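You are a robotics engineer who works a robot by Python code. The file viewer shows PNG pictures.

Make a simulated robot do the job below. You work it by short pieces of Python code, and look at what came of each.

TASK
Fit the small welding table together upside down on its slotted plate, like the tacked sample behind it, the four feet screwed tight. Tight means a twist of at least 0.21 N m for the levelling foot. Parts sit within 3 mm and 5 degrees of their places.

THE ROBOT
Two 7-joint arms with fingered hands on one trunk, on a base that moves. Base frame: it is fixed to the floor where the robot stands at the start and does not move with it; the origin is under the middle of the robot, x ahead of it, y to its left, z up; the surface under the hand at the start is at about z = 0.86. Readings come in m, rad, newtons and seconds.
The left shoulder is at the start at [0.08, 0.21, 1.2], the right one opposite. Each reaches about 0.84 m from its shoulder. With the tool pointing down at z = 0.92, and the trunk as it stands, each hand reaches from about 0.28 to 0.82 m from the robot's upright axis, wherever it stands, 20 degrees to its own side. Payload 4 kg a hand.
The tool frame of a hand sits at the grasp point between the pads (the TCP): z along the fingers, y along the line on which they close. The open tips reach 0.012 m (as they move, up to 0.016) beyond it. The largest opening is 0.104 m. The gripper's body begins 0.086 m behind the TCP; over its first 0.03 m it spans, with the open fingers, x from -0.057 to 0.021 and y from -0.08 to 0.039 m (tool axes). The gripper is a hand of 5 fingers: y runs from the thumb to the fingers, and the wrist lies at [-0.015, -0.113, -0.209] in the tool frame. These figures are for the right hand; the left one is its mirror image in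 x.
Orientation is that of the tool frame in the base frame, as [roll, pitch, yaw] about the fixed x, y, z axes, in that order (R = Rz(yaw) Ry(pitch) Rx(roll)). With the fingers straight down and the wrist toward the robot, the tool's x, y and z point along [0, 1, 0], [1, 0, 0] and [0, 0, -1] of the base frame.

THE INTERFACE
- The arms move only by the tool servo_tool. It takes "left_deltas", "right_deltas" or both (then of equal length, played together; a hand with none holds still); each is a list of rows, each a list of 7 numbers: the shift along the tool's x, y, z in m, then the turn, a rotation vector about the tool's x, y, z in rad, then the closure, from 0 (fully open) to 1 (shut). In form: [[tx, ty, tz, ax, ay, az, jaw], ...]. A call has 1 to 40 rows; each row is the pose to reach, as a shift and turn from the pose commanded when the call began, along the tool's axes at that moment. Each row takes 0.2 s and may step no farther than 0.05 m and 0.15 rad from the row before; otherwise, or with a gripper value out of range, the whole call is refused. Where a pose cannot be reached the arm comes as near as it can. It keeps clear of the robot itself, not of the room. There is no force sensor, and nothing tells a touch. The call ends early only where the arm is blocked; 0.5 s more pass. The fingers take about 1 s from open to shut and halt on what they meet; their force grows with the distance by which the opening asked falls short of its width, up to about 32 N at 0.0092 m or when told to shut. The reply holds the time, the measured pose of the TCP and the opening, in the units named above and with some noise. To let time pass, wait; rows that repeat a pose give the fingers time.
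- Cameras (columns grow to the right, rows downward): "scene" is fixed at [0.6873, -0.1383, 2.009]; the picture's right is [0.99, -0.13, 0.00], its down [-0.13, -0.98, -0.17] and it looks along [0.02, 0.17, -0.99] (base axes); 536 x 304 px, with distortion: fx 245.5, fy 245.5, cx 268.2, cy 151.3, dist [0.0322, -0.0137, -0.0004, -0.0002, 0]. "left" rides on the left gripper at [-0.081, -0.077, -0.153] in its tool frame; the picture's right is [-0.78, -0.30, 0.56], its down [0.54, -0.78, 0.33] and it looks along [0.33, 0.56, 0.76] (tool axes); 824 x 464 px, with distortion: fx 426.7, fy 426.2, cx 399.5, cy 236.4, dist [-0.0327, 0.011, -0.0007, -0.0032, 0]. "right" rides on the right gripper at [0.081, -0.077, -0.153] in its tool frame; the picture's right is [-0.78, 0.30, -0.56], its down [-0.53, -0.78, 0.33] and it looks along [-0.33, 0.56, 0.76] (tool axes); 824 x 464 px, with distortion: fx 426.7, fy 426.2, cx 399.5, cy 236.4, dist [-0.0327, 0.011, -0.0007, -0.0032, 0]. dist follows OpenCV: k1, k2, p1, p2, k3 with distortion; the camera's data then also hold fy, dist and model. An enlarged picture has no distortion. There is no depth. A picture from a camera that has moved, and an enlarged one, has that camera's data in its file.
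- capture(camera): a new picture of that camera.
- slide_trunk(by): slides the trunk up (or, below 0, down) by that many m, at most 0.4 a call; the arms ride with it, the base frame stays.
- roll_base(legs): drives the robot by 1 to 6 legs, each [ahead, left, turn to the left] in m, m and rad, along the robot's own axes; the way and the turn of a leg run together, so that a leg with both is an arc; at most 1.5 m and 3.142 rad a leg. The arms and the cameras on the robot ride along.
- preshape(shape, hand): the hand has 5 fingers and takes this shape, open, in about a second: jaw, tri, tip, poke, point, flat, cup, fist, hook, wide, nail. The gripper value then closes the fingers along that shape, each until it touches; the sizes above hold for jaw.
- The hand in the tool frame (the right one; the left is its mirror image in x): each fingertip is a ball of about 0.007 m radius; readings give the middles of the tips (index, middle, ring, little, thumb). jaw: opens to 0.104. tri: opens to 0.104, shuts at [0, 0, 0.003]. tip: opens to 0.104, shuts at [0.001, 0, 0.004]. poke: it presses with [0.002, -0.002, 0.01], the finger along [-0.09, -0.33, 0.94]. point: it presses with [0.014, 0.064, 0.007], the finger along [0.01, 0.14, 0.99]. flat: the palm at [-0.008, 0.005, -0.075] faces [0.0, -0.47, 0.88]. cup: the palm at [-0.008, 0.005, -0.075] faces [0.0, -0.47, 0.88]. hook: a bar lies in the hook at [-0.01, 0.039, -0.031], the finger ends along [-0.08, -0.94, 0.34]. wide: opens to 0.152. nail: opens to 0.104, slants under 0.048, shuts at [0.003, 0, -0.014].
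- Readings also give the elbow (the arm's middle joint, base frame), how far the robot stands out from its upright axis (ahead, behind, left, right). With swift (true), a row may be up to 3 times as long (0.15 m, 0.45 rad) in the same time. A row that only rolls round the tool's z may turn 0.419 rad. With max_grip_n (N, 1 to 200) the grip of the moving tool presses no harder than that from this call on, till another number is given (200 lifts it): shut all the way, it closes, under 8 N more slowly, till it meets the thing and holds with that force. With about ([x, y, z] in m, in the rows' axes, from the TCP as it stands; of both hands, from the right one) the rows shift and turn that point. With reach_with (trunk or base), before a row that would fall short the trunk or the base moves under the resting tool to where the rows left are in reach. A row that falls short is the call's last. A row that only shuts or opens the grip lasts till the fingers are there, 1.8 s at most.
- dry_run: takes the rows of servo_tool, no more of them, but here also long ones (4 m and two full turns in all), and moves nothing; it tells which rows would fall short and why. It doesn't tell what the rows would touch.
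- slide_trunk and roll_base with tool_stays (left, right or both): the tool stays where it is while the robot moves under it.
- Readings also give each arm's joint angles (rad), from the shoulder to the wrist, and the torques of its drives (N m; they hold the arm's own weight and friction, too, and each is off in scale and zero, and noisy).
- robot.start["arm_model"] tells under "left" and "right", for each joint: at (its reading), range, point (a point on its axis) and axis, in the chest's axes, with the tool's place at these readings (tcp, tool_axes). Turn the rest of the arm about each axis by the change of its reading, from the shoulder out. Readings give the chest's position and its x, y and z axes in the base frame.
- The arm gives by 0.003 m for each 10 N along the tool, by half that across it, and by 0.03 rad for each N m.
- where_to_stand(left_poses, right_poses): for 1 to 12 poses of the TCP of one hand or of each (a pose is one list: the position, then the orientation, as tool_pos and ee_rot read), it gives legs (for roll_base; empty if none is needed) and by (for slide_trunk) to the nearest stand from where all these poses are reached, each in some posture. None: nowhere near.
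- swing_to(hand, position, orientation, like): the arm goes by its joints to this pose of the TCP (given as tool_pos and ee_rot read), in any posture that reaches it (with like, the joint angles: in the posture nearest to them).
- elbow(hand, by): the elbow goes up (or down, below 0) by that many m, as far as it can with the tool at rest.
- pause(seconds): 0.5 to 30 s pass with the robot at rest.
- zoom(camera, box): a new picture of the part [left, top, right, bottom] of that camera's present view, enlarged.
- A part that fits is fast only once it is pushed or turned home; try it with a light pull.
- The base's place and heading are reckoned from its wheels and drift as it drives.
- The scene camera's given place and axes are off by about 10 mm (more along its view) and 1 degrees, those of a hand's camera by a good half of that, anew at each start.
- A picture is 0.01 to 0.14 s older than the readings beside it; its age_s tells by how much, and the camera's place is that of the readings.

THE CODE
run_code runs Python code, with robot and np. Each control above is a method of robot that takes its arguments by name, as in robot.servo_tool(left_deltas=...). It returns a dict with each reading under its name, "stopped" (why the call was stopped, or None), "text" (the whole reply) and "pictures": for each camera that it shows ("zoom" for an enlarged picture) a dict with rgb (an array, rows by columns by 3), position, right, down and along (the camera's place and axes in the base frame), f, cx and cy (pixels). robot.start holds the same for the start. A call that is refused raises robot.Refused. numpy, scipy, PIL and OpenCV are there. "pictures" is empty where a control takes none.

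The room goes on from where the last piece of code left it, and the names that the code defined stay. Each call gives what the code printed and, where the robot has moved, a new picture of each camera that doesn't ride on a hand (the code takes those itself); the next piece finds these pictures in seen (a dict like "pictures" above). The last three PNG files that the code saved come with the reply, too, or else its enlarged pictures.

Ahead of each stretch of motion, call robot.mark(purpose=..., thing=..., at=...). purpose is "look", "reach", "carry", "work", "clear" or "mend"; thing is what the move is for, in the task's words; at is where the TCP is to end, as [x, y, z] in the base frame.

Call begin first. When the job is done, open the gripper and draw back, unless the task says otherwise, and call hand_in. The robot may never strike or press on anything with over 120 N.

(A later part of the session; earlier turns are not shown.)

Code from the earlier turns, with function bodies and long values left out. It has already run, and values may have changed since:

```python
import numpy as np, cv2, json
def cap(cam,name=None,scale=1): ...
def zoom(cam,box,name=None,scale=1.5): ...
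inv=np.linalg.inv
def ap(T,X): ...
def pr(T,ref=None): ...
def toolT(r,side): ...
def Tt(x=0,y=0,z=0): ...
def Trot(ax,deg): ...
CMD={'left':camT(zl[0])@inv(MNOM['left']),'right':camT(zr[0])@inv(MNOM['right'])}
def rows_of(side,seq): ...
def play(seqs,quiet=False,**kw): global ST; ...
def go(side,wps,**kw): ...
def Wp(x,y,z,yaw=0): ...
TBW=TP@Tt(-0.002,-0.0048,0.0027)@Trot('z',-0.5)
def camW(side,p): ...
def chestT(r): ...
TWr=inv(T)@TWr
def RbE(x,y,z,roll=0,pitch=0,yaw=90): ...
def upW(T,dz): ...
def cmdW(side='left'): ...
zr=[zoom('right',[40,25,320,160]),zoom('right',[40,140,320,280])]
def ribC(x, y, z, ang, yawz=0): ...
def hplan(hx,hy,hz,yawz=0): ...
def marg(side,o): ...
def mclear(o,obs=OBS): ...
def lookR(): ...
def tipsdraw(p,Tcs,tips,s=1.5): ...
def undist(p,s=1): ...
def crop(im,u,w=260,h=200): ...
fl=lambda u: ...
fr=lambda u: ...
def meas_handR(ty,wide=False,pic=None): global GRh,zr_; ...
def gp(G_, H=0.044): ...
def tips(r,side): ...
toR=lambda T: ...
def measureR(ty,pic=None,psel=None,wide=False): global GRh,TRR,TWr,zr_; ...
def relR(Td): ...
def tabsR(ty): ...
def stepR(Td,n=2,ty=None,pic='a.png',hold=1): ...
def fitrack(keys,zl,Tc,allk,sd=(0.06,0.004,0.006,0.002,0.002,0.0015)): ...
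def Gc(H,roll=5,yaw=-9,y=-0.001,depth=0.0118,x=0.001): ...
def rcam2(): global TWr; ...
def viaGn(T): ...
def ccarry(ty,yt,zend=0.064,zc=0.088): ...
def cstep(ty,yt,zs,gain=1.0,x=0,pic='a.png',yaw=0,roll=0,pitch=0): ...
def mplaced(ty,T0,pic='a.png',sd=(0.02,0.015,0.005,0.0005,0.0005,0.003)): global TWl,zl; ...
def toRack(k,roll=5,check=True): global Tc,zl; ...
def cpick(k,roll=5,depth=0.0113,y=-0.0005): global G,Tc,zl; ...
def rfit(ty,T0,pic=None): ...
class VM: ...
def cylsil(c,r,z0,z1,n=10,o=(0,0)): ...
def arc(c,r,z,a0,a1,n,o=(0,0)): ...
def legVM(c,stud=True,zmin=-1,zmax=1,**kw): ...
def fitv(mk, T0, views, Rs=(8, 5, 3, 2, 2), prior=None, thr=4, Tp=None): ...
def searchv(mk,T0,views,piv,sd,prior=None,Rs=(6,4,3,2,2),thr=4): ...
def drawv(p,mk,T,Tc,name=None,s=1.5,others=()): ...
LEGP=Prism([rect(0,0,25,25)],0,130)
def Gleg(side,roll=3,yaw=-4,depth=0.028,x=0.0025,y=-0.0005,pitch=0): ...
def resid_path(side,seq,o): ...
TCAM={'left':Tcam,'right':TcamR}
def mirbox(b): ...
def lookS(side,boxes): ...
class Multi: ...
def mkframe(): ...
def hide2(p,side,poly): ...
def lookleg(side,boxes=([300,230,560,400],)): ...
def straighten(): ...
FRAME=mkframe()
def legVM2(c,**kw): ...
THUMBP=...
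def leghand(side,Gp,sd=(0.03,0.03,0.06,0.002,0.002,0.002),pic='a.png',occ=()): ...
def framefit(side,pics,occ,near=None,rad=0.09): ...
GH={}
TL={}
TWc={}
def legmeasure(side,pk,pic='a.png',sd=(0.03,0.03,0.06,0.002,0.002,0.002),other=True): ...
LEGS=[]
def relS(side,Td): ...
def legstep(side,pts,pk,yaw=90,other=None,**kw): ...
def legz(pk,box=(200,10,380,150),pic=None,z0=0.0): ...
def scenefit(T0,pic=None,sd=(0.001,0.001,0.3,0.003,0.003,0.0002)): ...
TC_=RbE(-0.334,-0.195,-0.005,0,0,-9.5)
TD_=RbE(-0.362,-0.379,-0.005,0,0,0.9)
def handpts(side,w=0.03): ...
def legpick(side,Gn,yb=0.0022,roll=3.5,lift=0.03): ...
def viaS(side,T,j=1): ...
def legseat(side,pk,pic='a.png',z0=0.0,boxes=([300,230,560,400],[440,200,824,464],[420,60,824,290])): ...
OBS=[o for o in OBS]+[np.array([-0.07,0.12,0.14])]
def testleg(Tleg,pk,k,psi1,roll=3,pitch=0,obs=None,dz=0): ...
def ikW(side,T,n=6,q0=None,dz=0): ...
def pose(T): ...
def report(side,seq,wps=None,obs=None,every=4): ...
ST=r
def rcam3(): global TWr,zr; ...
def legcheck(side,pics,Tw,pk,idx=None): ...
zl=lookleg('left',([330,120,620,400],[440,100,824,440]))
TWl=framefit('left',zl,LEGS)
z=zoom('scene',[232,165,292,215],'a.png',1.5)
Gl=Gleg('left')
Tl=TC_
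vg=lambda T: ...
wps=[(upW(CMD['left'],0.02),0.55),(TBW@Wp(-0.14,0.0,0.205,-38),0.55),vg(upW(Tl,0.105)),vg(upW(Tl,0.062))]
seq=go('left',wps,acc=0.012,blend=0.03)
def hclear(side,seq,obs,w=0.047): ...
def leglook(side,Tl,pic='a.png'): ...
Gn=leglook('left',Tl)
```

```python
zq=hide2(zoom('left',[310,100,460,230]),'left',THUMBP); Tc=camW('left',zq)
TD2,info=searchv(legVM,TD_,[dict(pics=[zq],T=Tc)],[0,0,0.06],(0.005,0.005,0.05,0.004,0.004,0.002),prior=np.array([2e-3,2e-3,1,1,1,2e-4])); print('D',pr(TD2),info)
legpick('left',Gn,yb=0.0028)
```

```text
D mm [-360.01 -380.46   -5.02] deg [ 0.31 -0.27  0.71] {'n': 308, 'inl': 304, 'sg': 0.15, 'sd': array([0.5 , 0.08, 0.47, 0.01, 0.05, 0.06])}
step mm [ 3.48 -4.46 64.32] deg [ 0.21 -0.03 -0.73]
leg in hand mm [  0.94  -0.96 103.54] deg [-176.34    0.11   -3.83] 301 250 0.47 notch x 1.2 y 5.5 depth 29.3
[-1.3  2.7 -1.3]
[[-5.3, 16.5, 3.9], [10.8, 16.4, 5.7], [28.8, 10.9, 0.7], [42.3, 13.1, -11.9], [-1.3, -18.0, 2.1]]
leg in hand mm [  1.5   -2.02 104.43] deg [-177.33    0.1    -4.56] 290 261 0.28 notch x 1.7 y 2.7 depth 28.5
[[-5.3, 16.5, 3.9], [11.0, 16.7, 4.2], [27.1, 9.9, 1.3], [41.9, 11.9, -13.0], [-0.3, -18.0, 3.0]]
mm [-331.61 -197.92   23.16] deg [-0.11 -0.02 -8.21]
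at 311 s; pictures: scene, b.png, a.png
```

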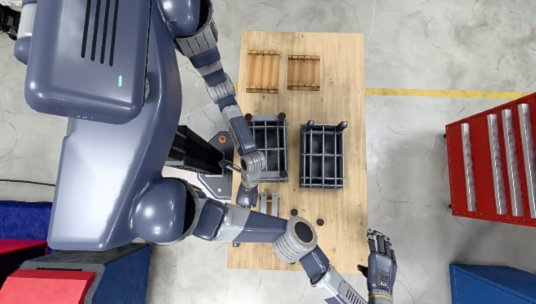

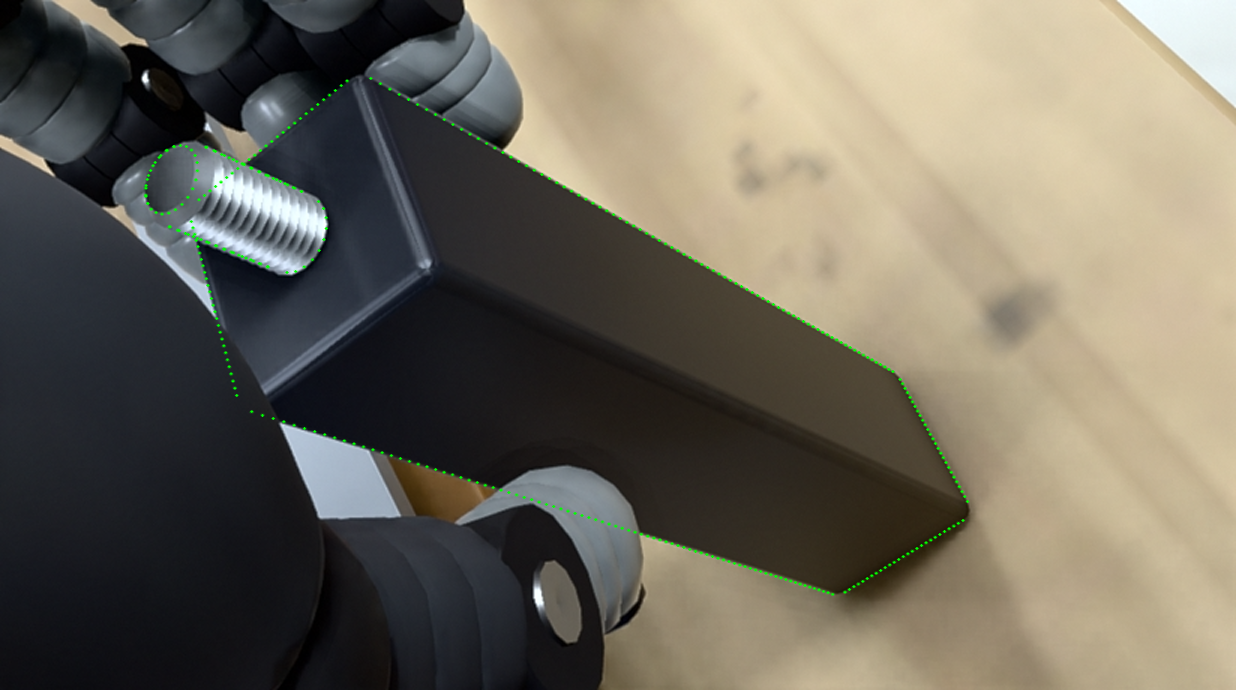

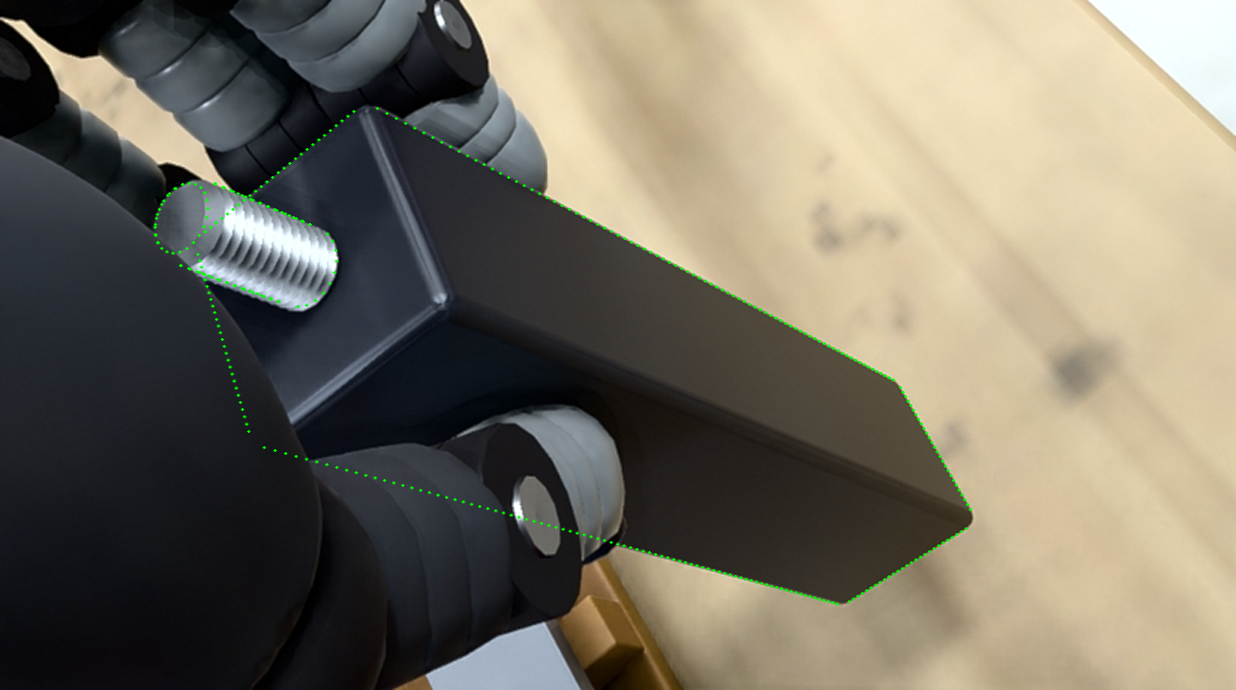

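```python
PK=np.array([-0.0700,-0.1199]); Tn=cmdW()@GH['left']; p0=Tn[:3,3]
seq=go('left',[viaS('left',RbE(p0[0],p0[1],0.072,0,0,-8)),viaS('left',RbE(-0.125,-0.195,0.074,0,0,-3)),viaS('left',RbE(-0.063,-0.113,0.072,0,0,0)),viaS('left',RbE(-0.0635,-0.1145,0.0545,0,0,0))],v=0.032,acc=0.008,blend=0.03)
o=report('left',seq); print(hclear('left',seq,OBS[:4],0.025)); print(np.round([(inv(TBW)@T@GH['left'])[:3,3] for T,j in seq][-6:],3))
robot.mark(purpose='carry',thing='leg',at=[float(a) for a in viaS('left',RbE(-0.07,-0.12,0,0,0,0))[0][:3,3]])
play({'left':seq})
T=legmeasure('left',PK); zq=zoom('right',[30,100,200,260],'b.png',1.5)
```

```text
left rows 16 (np.float64(0.57), 13, 5, np.float64(0.61)) res 0.0 clr 0.153
   0 [-0.33 -0.19  0.13] [-1.12  0.15  0.    1.5   0.47 -1.12 -0.78] elbow [-0.43  0.19  0.29]
   4 [-0.29 -0.19  0.18] [-1.04  0.25  0.05  1.53  0.48 -1.29 -0.81] elbow [-0.41  0.16  0.3 ]
   8 [-0.16 -0.19  0.18] [-0.85  0.49  0.14  1.23  0.52 -1.34 -1.04] elbow [-0.36  0.12  0.32]
   12 [-0.08 -0.13  0.18] [-0.63  0.58  0.2   1.1   0.54 -1.42 -1.23] elbow [-0.32  0.12  0.33]
   15 [-0.06 -0.11  0.16] [-0.6   0.58  0.21  1.04  0.55 -1.39 -1.29] elbow [-0.32  0.13  0.33]
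[0.036 0.043 0.044 0.041 0.043 0.058 0.057 0.054 0.047 0.05  0.051 0.056 0.07  0.081 0.082 0.082]
[[-0.11  -0.175  0.074]
 [-0.091 -0.151  0.073]
 [-0.075 -0.128  0.072]
 [-0.064 -0.115  0.07 ]
 [-0.063 -0.114  0.059]
 [-0.063 -0.115  0.055]]
t 315.0 left rows 16 err mm [-1.59 -0.03 -0.19] deg [ 0.29 -0.07  0.31] open 0.0178 elbowW [-0.325  0.121  0.329] q [-0.642, 0.571, 0.272, 1.07, 0.515, -1.412, -1.3] chest 1.4594
leg in hand mm [  2.01  -2.93 102.74] deg [-177.38    0.36   -2.74] 280 241 0.3 notch x 1.6 y 1.7 depth 30.2
frame mm [0.24 0.4  1.86] deg [ 0.08 -0.15 -0.03] 1282 1245 0.26 [0.66 0.19 0.12 0.02 0.03 0.08]
LEG mm [ -64.46 -113.09   54.42] deg [-0.03 -0.23 -2.08]
at 315 s; pictures: scene, a.png, b.png
```

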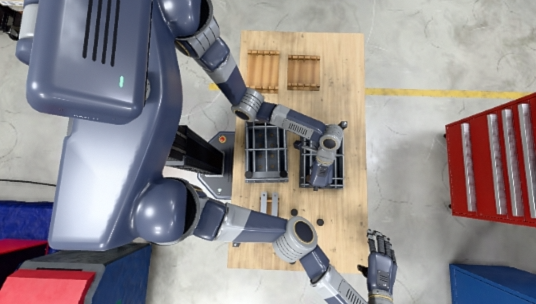

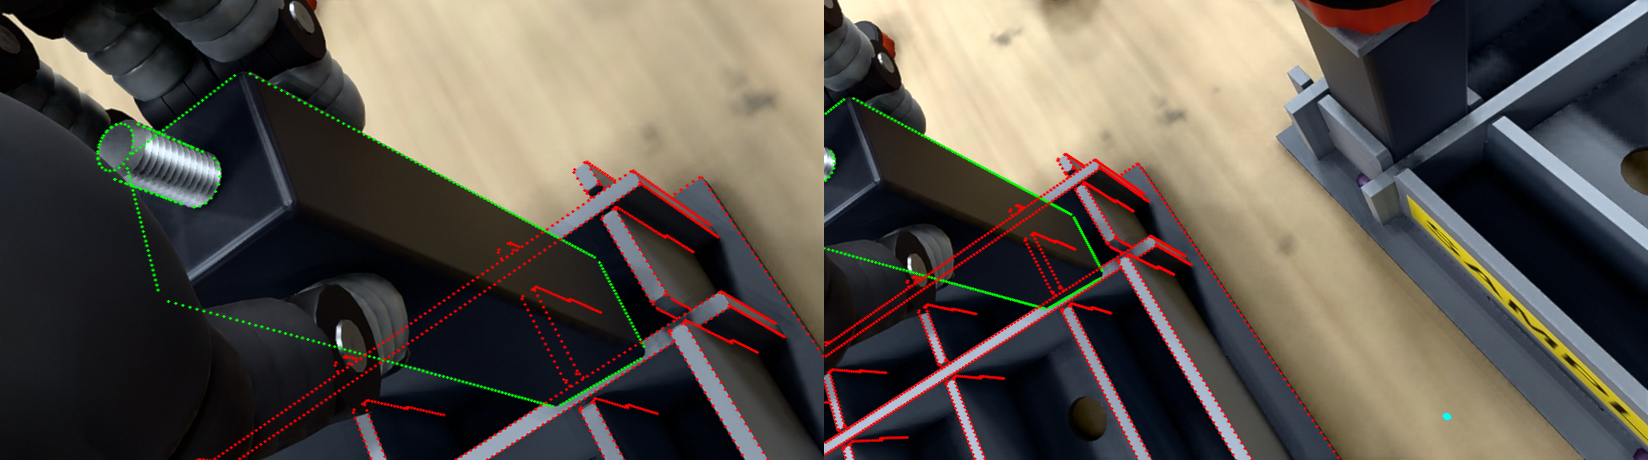

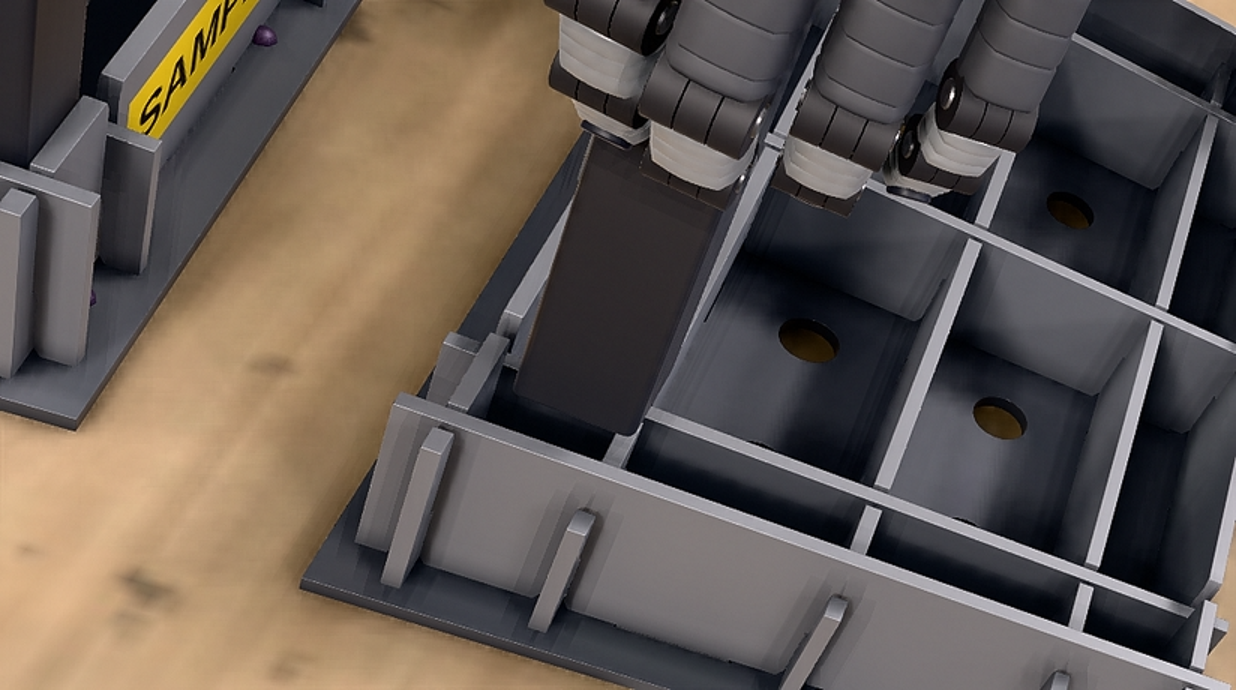

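```python
def joint(side,oth,zq,Tw_oth):
    zs_=lookleg(side); T0=TL[side]
    T,info=fitv(legVM2,T0,[dict(pics=zs_,T=TWc[side],occ=[(FRAME,np.eye(4))]),dict(pics=[zq],T=Tw_oth,occ=[(FRAME,np.eye(4))])],Rs=(6,4,3,2,2)); print('joint',pr(T),info)
    TL[side]=T; GH[side]=TCAM[side]@inv(TWc[side])@T; print('in hand',pr(GH[side])); return T
rcam3(); joint('left','right',zq,TWr)
def legstep(side,pts,pk,yaw=90,**kw):
    s=[(relS(side,RbE(x,y,z,0,0,yaw)),1) for x,y,z in pts]
    r=play({side:s},quiet=True,**kw); print('t',r['time'],'err',pr(toolT(r,side),CMD[side]),tips(r,side))
legstep('left',[(-0.0675,-0.1170,0.051),(-0.0708,-0.1207,0.0485),(-0.0708,-0.1207,0.043),(-0.0703,-0.1202,0.036)],PK,yaw=0)
zq=zoom('right',[30,100,200,260],'b.png',1.5); p=zoom('left',[300,230,560,400],'a.png',1.5)
```

```text
frame mm [-0.98  1.74 -0.09] deg [0.1  0.11 0.25] 3741 3397 0.27 [0.08 0.12 0.04 0.01 0.02 0.02]
joint mm [ -64.83 -112.74   55.67] deg [-0.35 -0.51 -0.78] {'n': 476, 'inl': 397, 'sg': 0.7, 'sd': array([0.47, 0.39, 1.91, 0.02, 0.04, 0.07])}
in hand mm [  1.61  -3.19 101.48] deg [-177.7     0.7    -4.03]
t 316.1 err mm [-2.19  0.09  0.07] deg [-0.13 -0.09 -0.05] [[-5.3, 16.5, 3.9], [11.6, 15.8, 4.2], [27.1, 9.9, 1.3], [41.9, 11.9, -13.0], [0.3, -18.2, 2.0]]
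at 316 s; pictures: scene, b.png, a.png
```

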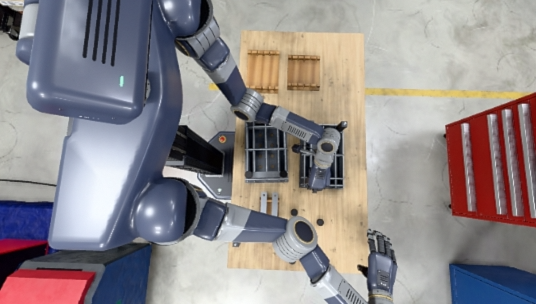

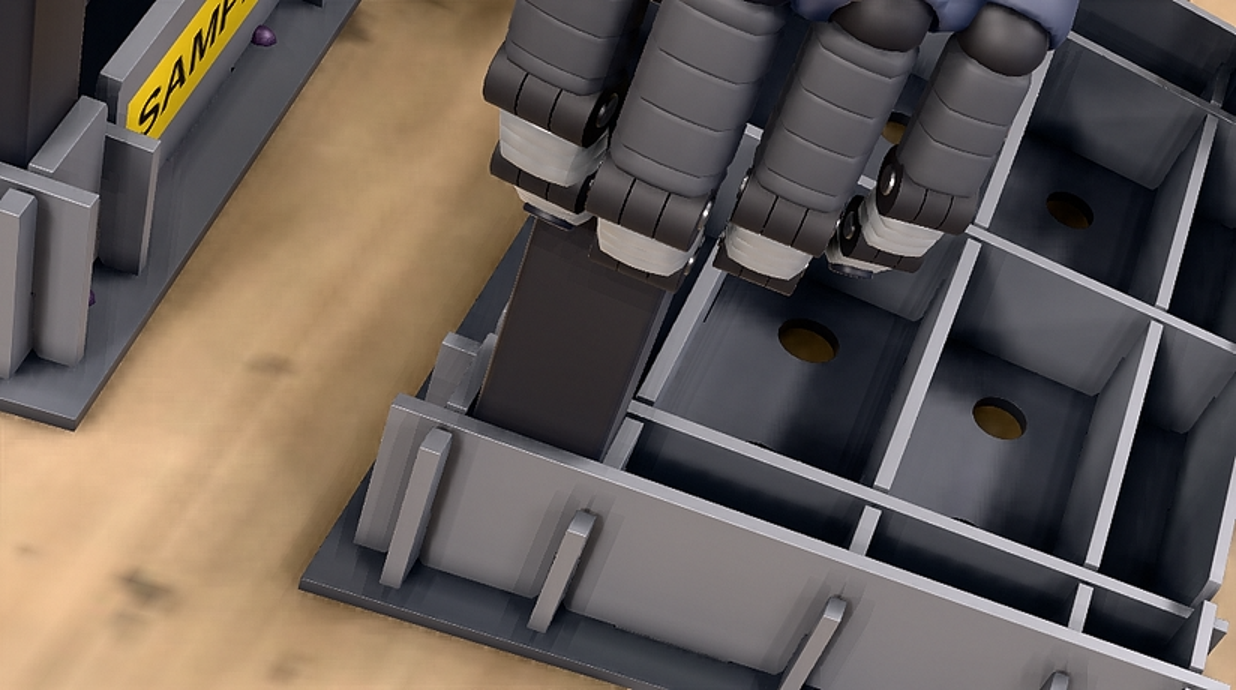

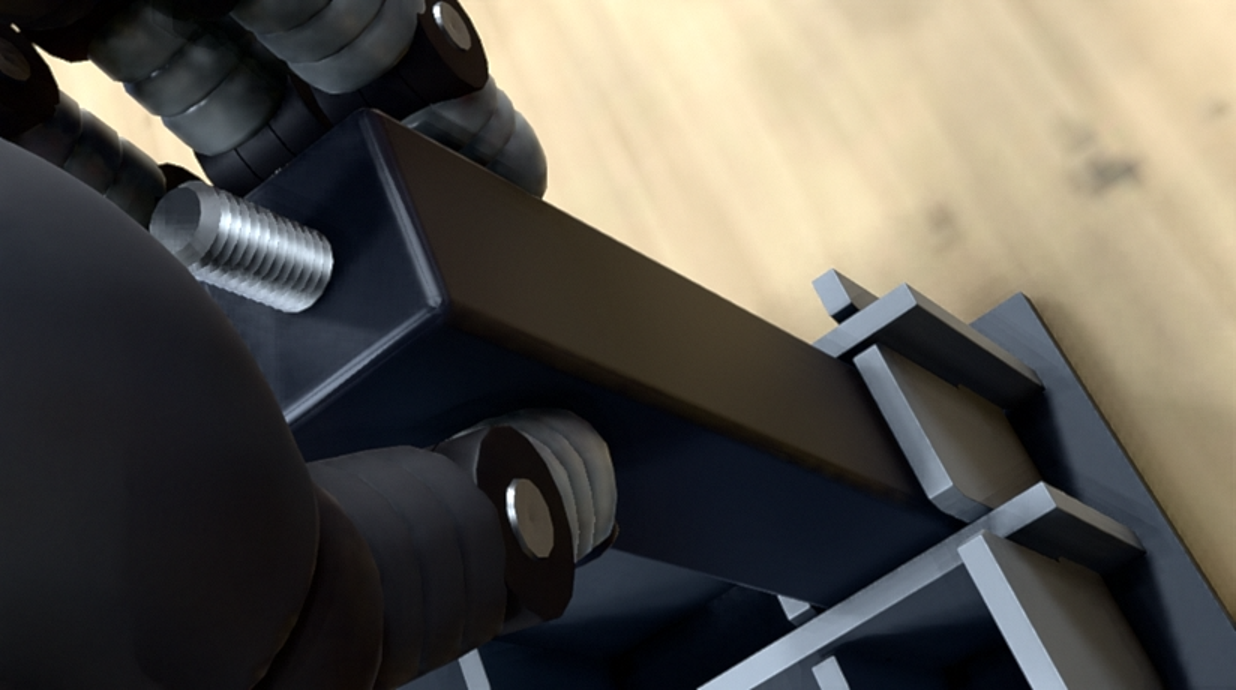

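```python
C0_=CMD['left'].copy(); sh=TBW[:3,:3]@np.array([0.0004,0.0004,0])
robot.mark(purpose='work',thing='leg (press home)',at=[float(a) for a in upW(C0_,-0.039)[:3,3]])
play({'left':[(Tt(*sh)@upW(C0_,z-0.036),1) for z in (0.030,0.020,0.010,0.003,-0.002,-0.0035)]})
T=legseat('left',PK)
TD_=RbE(-0.361,-0.380,-0.005,0,0,0.8)
Gl=Gleg('left'); Tl=TD_; vg=lambda T:(TBW@T@inv(Gl),0.5)
wps=[(upW(CMD['left'],0.075),0.5),(TBW@Wp(-0.2,-0.26,0.19,-94),0.5),vg(upW(Tl,0.07)),vg(Tl),vg(upW(Tl,0.075)),vg(RbE(-0.1,-0.25,0.075,0,0,50)),vg(RbE(0.05,-0.2,0.075,0,0,90)),vg(RbE(0.07,-0.12,0.07,0,0,90)),vg(RbE(0.07,-0.12,0,0,0,90))]
o=report('left',go('left',wps,blend=0.02),wps,every=5)
Gr_=Gleg('right'); Tl=TD_@Trot('z',90); vg=lambda T:(TBW@T@inv(Gr_),0.5)
wps=[(TBW@Wp(-0.08,-0.40,0.20,20),0.5),vg(upW(Tl,0.07)),vg(Tl),vg(upW(Tl,0.075)),vg(RbE(-0.1,-0.3,0.075,0,0,90)),vg(RbE(0.07,-0.2,0.07,0,0,90)),vg(RbE(0.07,-0.12,0.07,0,0,90)),vg(RbE(0.07,-0.12,0,0,0,90))]
o=report('right',go('right',wps,blend=0.02),wps,every=4)
```

```text
t 317.6 left rows 6 err mm [-2.27 -0.15 -3.34] deg [-0.3   0.13  0.07] open 0.0186 elbowW [-0.322  0.123  0.327] q [-0.644, 0.565, 0.272, 0.883, 0.539, -1.243, -1.379] chest 1.4593
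frame mm [ 0.13 -1.29  3.39] deg [ 0.33 -0.13 -0.02] 1041 1010 0.23 [0.38 0.14 0.13 0.02 0.03 0.05]
seat mm [ -69.97 -119.88   -1.03] deg [ 0.63  0.25 89.98] 161 105 1.04 top [ -68.5 -119.3  129. ]
left rows 32 (np.float64(0.47), 31, 3, np.float64(0.47)) res 0.0 clr 0.17
   0 [-0.07 -0.12  0.11] [-0.64  0.58  0.27  0.88  0.53 -1.26 -1.37] elbow [-0.32  0.12  0.33]
   5 [-0.16 -0.22  0.19] [-0.92  0.56  0.18  1.17  0.42 -1.31 -0.92] elbow [-0.35  0.1   0.33]
   10 [-0.33 -0.36  0.17] [-1.33  0.66  0.06  0.97  0.23 -0.98 -0.43] elbow [-0.4   0.05  0.34]
   15 [-0.33 -0.36  0.18] [-1.36  0.66  0.07  0.97  0.13 -0.94 -0.27] elbow [-0.4   0.05  0.34]
   20 [-0.13 -0.27  0.18] [-1.15  0.59  0.22  1.1  -0.18 -0.98  0.08] elbow [-0.38  0.07  0.33]
   25 [ 0.01 -0.21  0.18] [-0.97  0.85  0.3   0.69 -0.64 -0.94  0.69] elbow [-0.32  0.03  0.38]
   30 [ 0.07 -0.12  0.11] [-0.79  0.8   0.32  0.55 -0.73 -0.77  0.8 ] elbow [-0.3   0.07  0.37]
   31 [ 0.07 -0.12  0.11] [-0.78  0.81  0.31  0.5  -0.75 -0.74  0.83] elbow [-0.3   0.07  0.37]
every row is in reach

right rows 34 (np.float64(0.0), 15, 2, np.float64(0.63)) res 5.8 clr 0.156
   0 [ 0.07 -0.34  0.32] [ 0.34  1.19  0.82  0.6   0.11 -1.98 -1.85] elbow [-0.17 -0.28  0.47]
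   4 [-0.   -0.37  0.27] [ 0.18  0.87  0.95  1.2   0.11 -1.96 -1.66] elbow [-0.21 -0.23  0.39]
   8 [-0.08 -0.4   0.2 ] [-0.04  0.56  1.17  1.57  0.13 -1.72 -1.42] elbow [-0.28 -0.18  0.33]
   12 [-0.25 -0.39  0.18] [-0.68  0.29  2.16  1.95  0.44 -1.82 -1.57] elbow [-0.37 -0.13  0.31]
   16 [-0.36 -0.38  0.11] [-0.53  0.34  2.57  1.8   0.42 -1.87 -2.08] elbow [-0.34 -0.14  0.32]
   20 [-0.27 -0.35  0.18] [-0.65  0.59  2.4   2.07  0.29 -1.82 -1.83] elbow [-0.3  -0.09  0.35]
   24 [-0.1  -0.29  0.18] [-0.78  0.9   2.05  1.89 -0.08 -1.34 -1.54] elbow [-0.28 -0.02  0.41]
   28 [ 0.06 -0.2   0.18] [-0.75  1.11  1.85  1.43 -0.44 -0.89 -1.23] elbow [-0.25 -0.01  0.46]
   32 [ 0.07 -0.12  0.11] [-0.86  1.06  1.93  1.19 -0.49 -0.58 -1.07] elbow [-0.28  0.01  0.45]
   33 [ 0.07 -0.12  0.11] [-0.85  1.04  1.93  1.16 -0.47 -0.56 -1.07] elbow [-0.28  0.    0.45]
every row is in reach
at 318 s; pictures: scene, a.png
```

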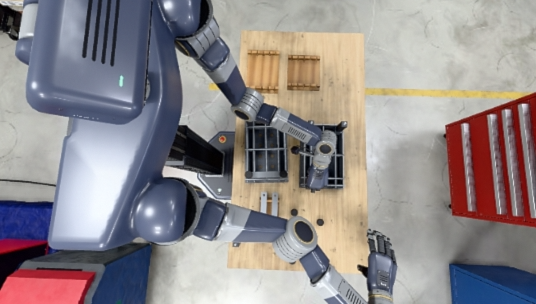

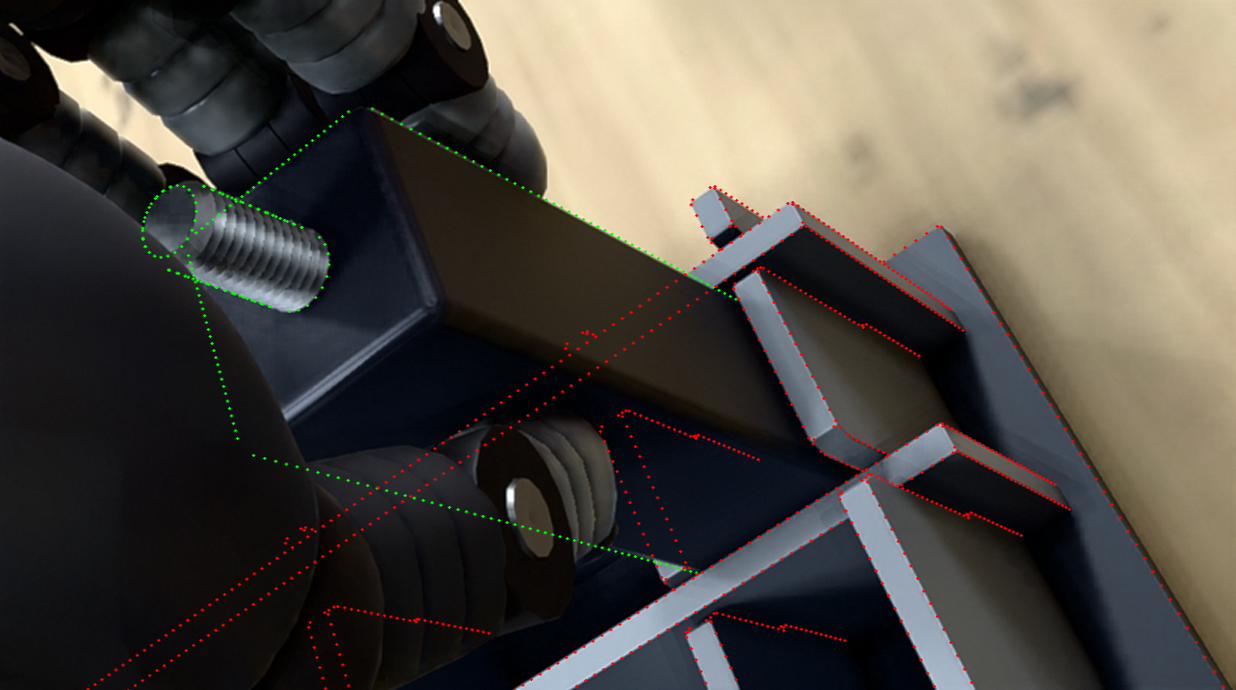

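```python
robot.mark(purpose='clear',thing='leg',at=[float(a) for a in upW(CMD['left'],0.07)[:3,3]])
Cr=upW(CMD['left'],0.003)
play({'left':[(Cr,1),(Cr,0.55)]})
LEGS.append((LEGP,RbE(-0.07,-0.1199,0,0,0,90))); OBS.append(np.array([-0.07,-0.12,0.14]))
Gl=Gleg('left'); Tl=TD_; vg=lambda T:(TBW@T@inv(Gl),0.55)
wps=[(upW(Cr,0.075),0.55),vg(upW(Tl,0.085)),vg(upW(Tl,0.062))]
seq=go('left',wps,acc=0.012,blend=0.02); print(hclear('left',seq,OBS[:4]))
robot.mark(purpose='reach',thing='leg',at=[float(a) for a in vg(Tl)[0][:3,3]])
r=robot.dry_run(left_deltas=rows_of('left',seq)); print(r['text'][:100]); assert 'every row' in r['text']
play({'left':seq})
Gn=leglook('left',Tl); p=cap('left','b.png',1.5)
```

```text
t 319.1 left rows 2 err mm [-1.19 -0.52 -0.66] deg [-0.13  0.02  0.12] open 0.0465 elbowW [-0.322  0.123  0.327] q [-0.644, 0.565, 0.272, 0.892, 0.538, -1.25, -1.374] chest 1.4591
[0.078 0.078 0.078 0.062 0.036 0.038 0.066 0.095 0.124 0.142 0.169 0.196 0.21  0.204 0.201]
every row is in reach
left fingertips at the last pose, as now bent (base frame): [[0.501, -0.359, 1
t 322.6 left rows 15 err mm [-3.74 -0.54 -0.43] deg [ 0.04 -0.16  0.06] open 0.0467 elbowW [-0.409  0.042  0.348] q [-1.41, 0.693, 0.042, 0.873, 0.185, -0.892, -0.337] chest 1.4589
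mm [  5.9   -8.52 169.18] deg [-176.35    0.04   -4.01] mm [  1.9   -9.06 166.78] deg [-177.    0.   -4.] {'n': 345, 'inl': 295, 'sg': 0.26, 'sd': array([0.23, 0.19, 1.22, 0.02, 0.02, 0.08])}
mm [-357.03 -380.89   -7.36] deg [ 0.65 -0.04  0.81]
at 323 s; pictures: scene, a.png, b.png
```

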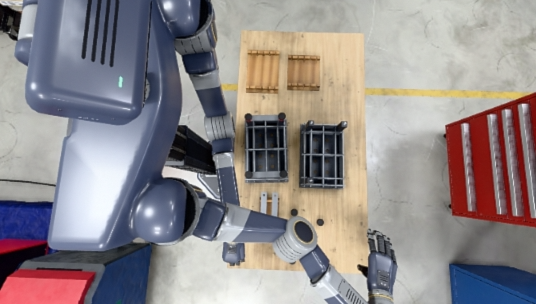

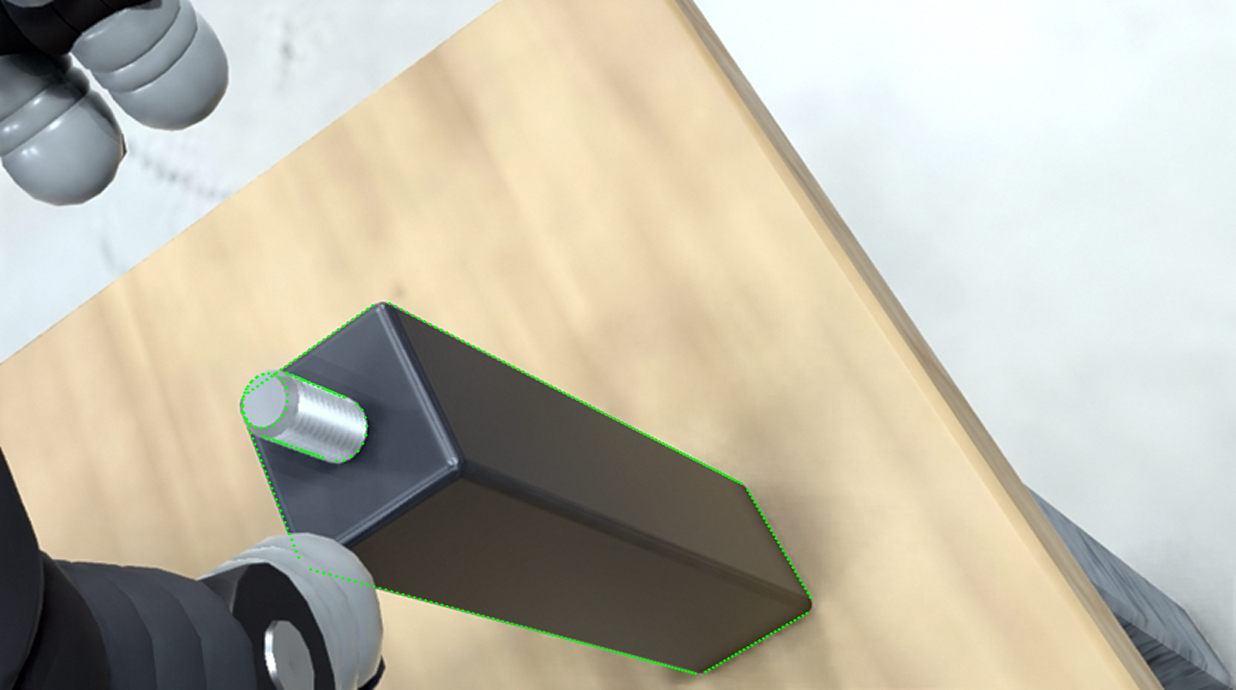

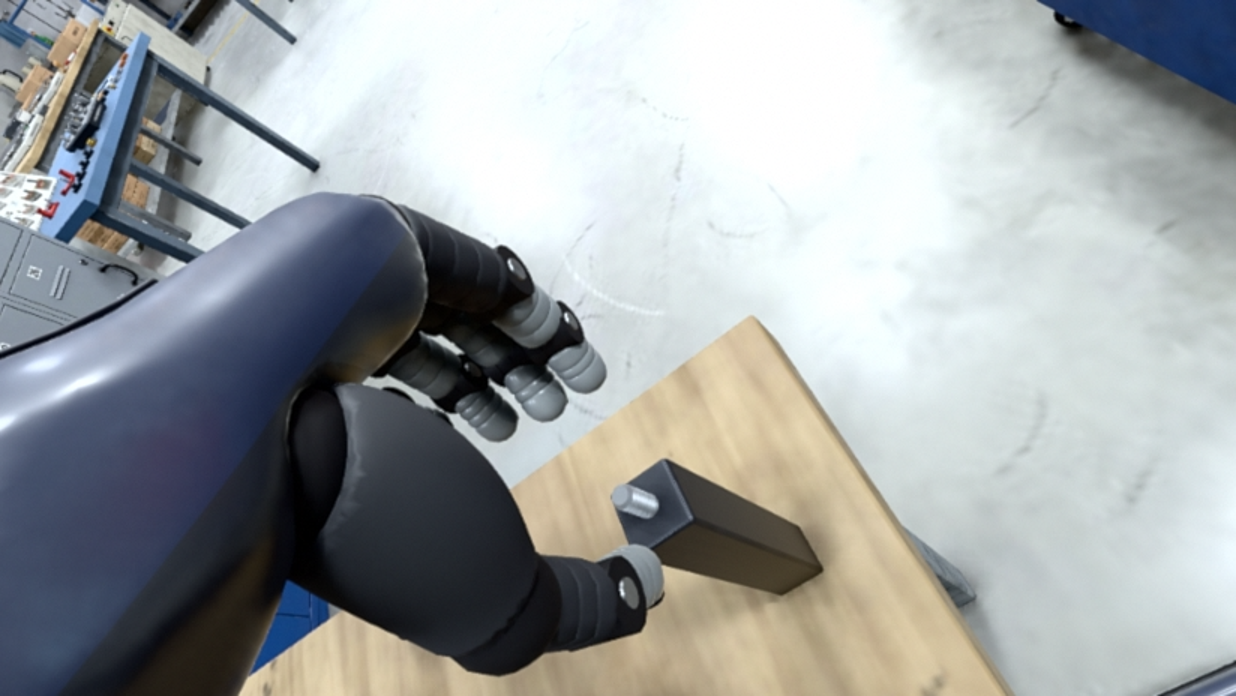

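```python
import inspect
print(pr(Gn), pr(cmdW('left')), pr(cmdW('left')@Gn))
Tg_=CMD['left']@Gn@inv(Gleg('left',y=0.002,roll=3.5))
robot.mark(purpose='reach',thing='leg',at=[float(x) for x in Tg_[:3,3]])
legpick('left',Gn,yb=0.002)
```

```text
mm [  5.9   -8.52 169.18] deg [-176.35    0.04   -4.01] mm [-363.53 -380.2   162.01] deg [177.01  -0.21  -3.19] mm [-357.03 -380.89   -7.36] deg [ 0.65 -0.04  0.81]
step mm [ 3.79 -4.02 64.39] deg [ 0.15  0.03 -0.01]
leg in hand mm [  0.49  -3.15 103.74] deg [-176.31    0.     -3.97] 315 254 0.37 notch x 0.9 y 3.3 depth 29.1
[-1.6  1.4 -1.1]
[[-5.9, 16.0, 3.9], [11.1, 14.8, 3.6], [28.2, 9.7, 1.9], [42.3, 12.3, -12.5], [0.5, -18.6, 3.6]]
leg in hand mm [ -0.72  -4.52 104.74] deg [-176.41   -0.85   -3.55] 295 257 0.35 notch x 1.2 y 1.7 depth 28.1
[[-5.9, 16.0, 3.9], [11.9, 15.1, 4.1], [28.2, 9.1, 0.8], [42.2, 10.9, -11.3], [0.5, -18.6, 3.6]]
mm [-359.8  -380.42   22.68] deg [0.74 0.79 0.32]
at 327 s; pictures: scene, b.png, a.png
```

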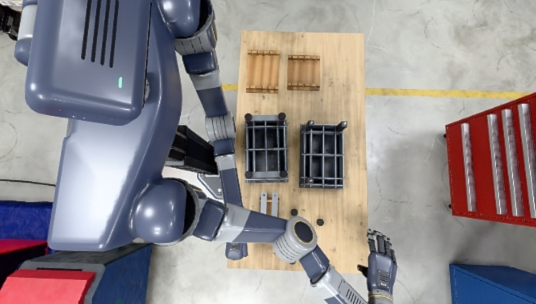

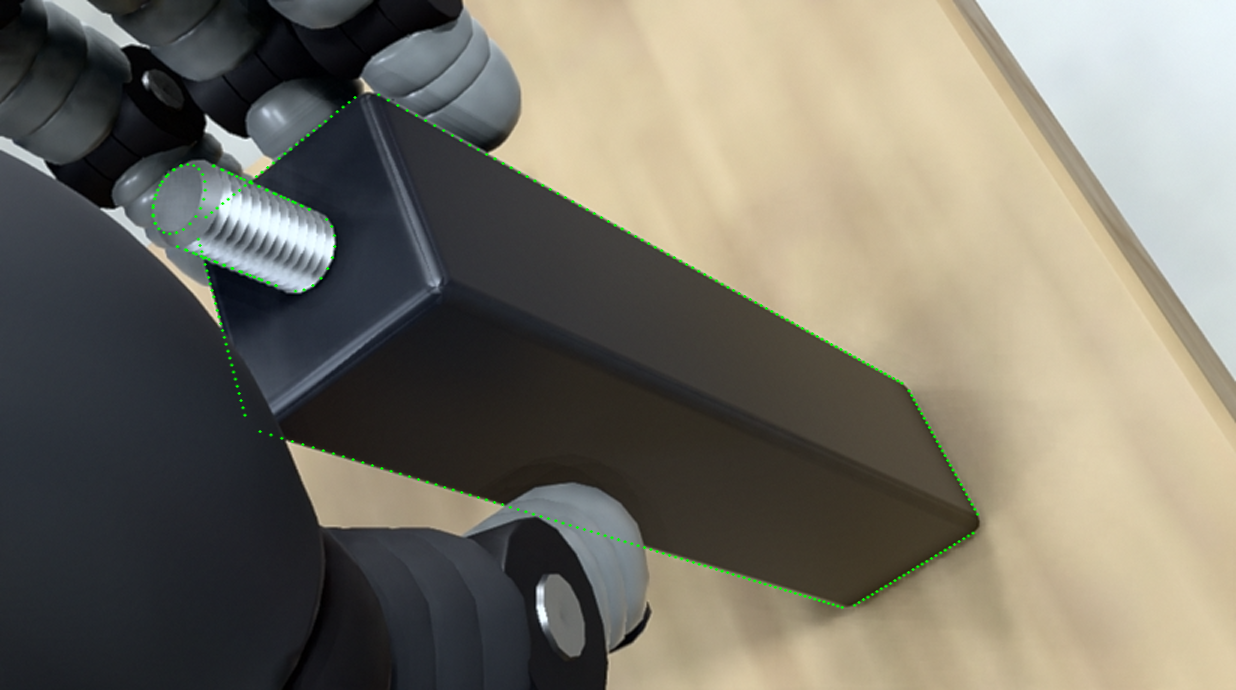

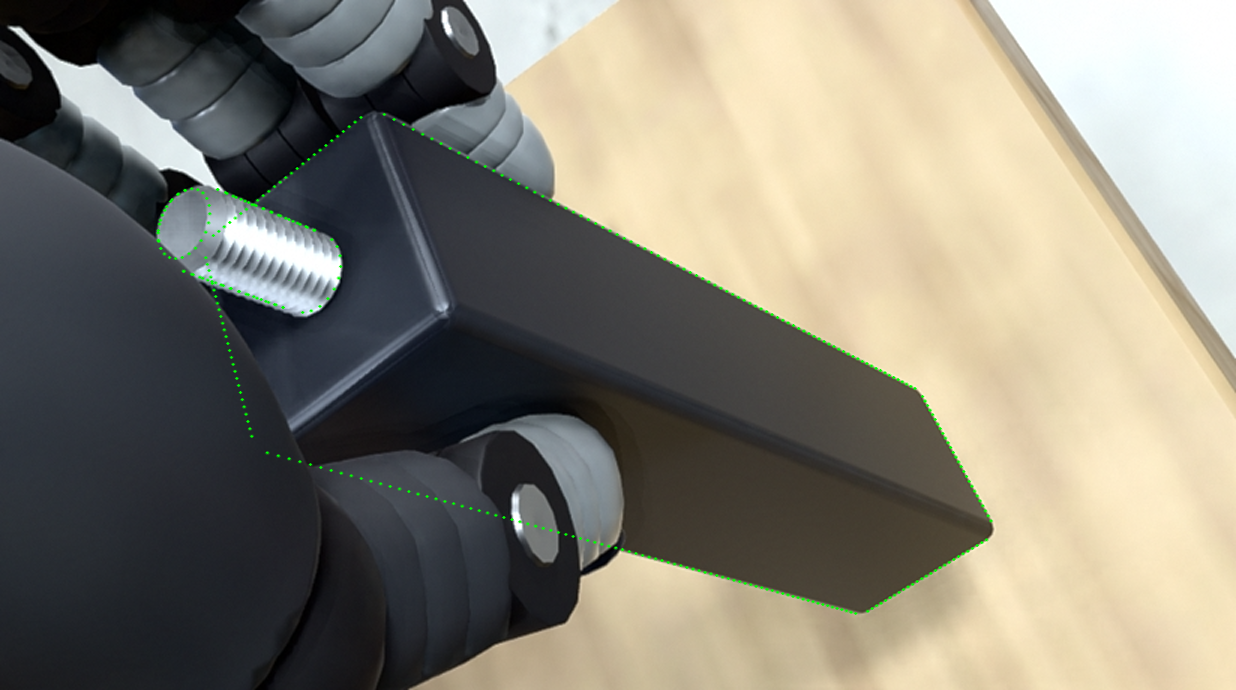

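```python
Tch=chestT(ST)
PK=np.array([0.0699,-0.1197])
wps=[viaS('left',RbE(-0.33,-0.36,0.074,0,0,5)),viaS('left',RbE(-0.1,-0.25,0.074,0,0,50)),viaS('left',RbE(0.0,-0.19,0.074,0,0,90)),viaS('left',RbE(0.055,-0.135,0.07,0,0,90)),viaS('left',RbE(0.064,-0.114,0.054,0,0,90))]
seq=go('left',wps,v=0.03,acc=0.011,blend=0.04,vend=0.008)
o=report('left',seq,wps,obs=OBS)
print(hclear('left',seq,OBS)); print(OBS)
print([np.round((inv(TBW)@T@GH['left'])[:3,3],3).tolist() for T,j in seq])
```

```text
left rows 23 (np.float64(0.48), 0, 0, np.float64(0.78)) res 0.0 clr 0.18
   0 [-0.36 -0.38  0.13] [-1.38  0.69  0.04  0.78  0.21 -0.8  -0.38] elbow [-0.4   0.04  0.35]
   4 [-0.29 -0.34  0.18] [-1.31  0.58  0.08  1.1   0.07 -0.98 -0.21] elbow [-0.4   0.07  0.33]
   8 [-0.18 -0.29  0.18] [-1.21  0.54  0.17  1.16 -0.1  -0.98 -0.  ] elbow [-0.39  0.08  0.33]
   12 [-0.09 -0.24  0.18] [-1.11  0.6   0.26  1.08 -0.34 -0.98  0.28] elbow [-0.37  0.07  0.33]
   16 [-0.01 -0.2   0.18] [-1.05  0.74  0.31  0.87 -0.7  -1.06  0.79] elbow [-0.35  0.04  0.36]
   20 [ 0.06 -0.13  0.17] [-0.87  0.76  0.35  0.81 -0.68 -0.96  0.69] elbow [-0.32  0.06  0.36]
   22 [ 0.06 -0.12  0.16] [-0.85  0.74  0.36  0.81 -0.67 -0.93  0.67] elbow [-0.32  0.07  0.36]
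every row is in reach

[0.024 0.016 0.01  0.024 0.046 0.074 0.095 0.104 0.113 0.094 0.071 0.052 0.037 0.026 0.019 0.017 0.019 0.028 0.047 0.063 0.074 0.076 0.076]
[array([-0.3216, -0.1077,  0.14  ]), array([-0.3352,  0.1319,  0.14  ]), array([-0.1818, -0.0998,  0.14  ]), array([-0.1954,  0.1399,  0.14  ]), array([-0.3339, -0.1953,  0.1355]), array([-0.3614, -0.3786,  0.1355]), array([0.07, 0.12, 0.14]), array([-0.07,  0.12,  0.14]), array([-0.07, -0.12,  0.14])]
[[-0.357, -0.378, 0.028], [-0.349, -0.373, 0.042], [-0.334, -0.363, 0.062], [-0.313, -0.352, 0.073], [-0.287, -0.34, 0.074], [-0.261, -0.327, 0.074], [-0.234, -0.314, 0.074], [-0.208, -0.302, 0.074], [-0.181, -0.289, 0.074], [-0.155, -0.276, 0.074], [-0.129, -0.264, 0.074], [-0.105, -0.252, 0.074], [-0.084, -0.24, 0.074], [-0.065, -0.229, 0.074], [-0.047, -0.218, 0.074], [-0.029, -0.207, 0.074], [-0.011, -0.196, 0.074], [0.008, -0.18, 0.073], [0.029, -0.161, 0.072], [0.048, -0.142, 0.07], [0.058, -0.127, 0.064], [0.062, -0.118, 0.057], [0.064, -0.114, 0.054]]
at 327 s; pictures: scene
```

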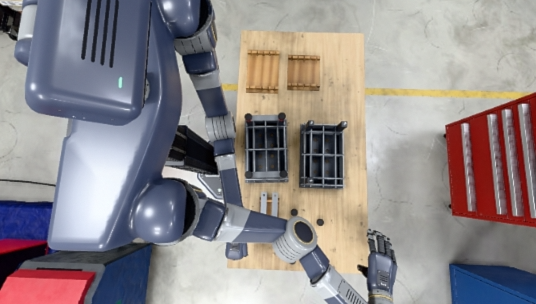

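```python
OBS=OBS[:4]+OBS[6:]
robot.mark(purpose='carry',thing='leg',at=[float(x) for x in viaS('left',RbE(PK[0],PK[1],0,0,0,90))[0][:3,3]])
r=play({'left':seq})
T=legmeasure('left',PK)
rcam3()
print(pr(TWr))
pz=cap('right','b.png',1.5)
```

```text
t 331.6 left rows 23 err mm [-0.57 -0.93 -0.26] deg [-0.   -0.09  0.04] open 0.0 elbowW [-0.321  0.071  0.355] q [-0.862, 0.731, 0.358, 0.824, -0.672, -0.941, 0.677] chest 1.4603
leg in hand mm [ -6.09  -2.8  105.79] deg [-177.84   -0.59   -3.47] 129 96 0.42 notch x -4.8 y 1.0 depth 27.1
frame mm [-1.56  1.47  1.67] deg [ 0.35  0.21 -0.06] 1297 1238 0.35 [0.24 0.5  0.15 0.03 0.02 0.06]
LEG mm [  63.13 -119.     50.44] deg [-1.48 -0.04 89.97]
frame mm [-0.96  1.52 -0.  ] deg [0.1  0.08 0.24] 3953 3804 0.21 [0.06 0.09 0.03 0.   0.01 0.01]
mm [ -36.29 -431.25  457.54] deg [-138.22  -38.57   -3.84]
at 332 s; pictures: scene, a.png, b.png
```

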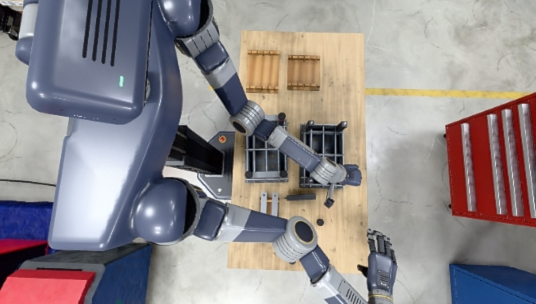

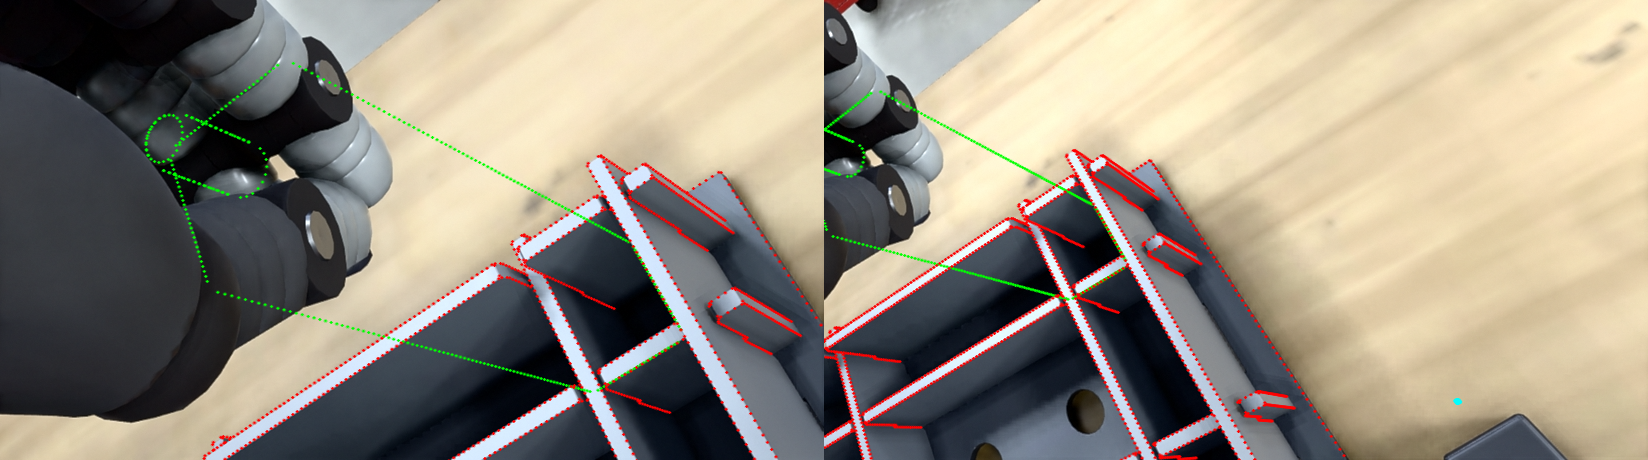

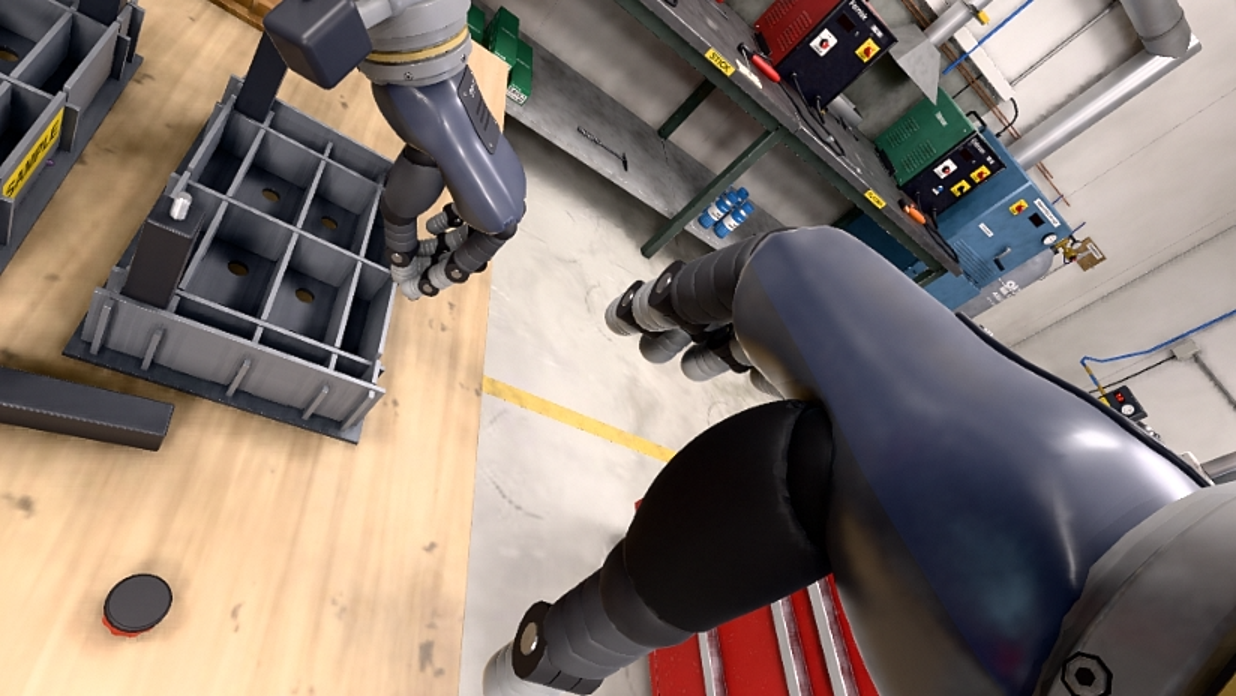

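```python
zs1=zoom('scene',[225,150,375,235],'a.png',1.5)
zr1=zoom('right',[0,200,330,464],'b.png',1.5)
zl1=cap('left','c.png',1.5)
```

```text
at 332 s; pictures: a.png, b.png, c.png
```

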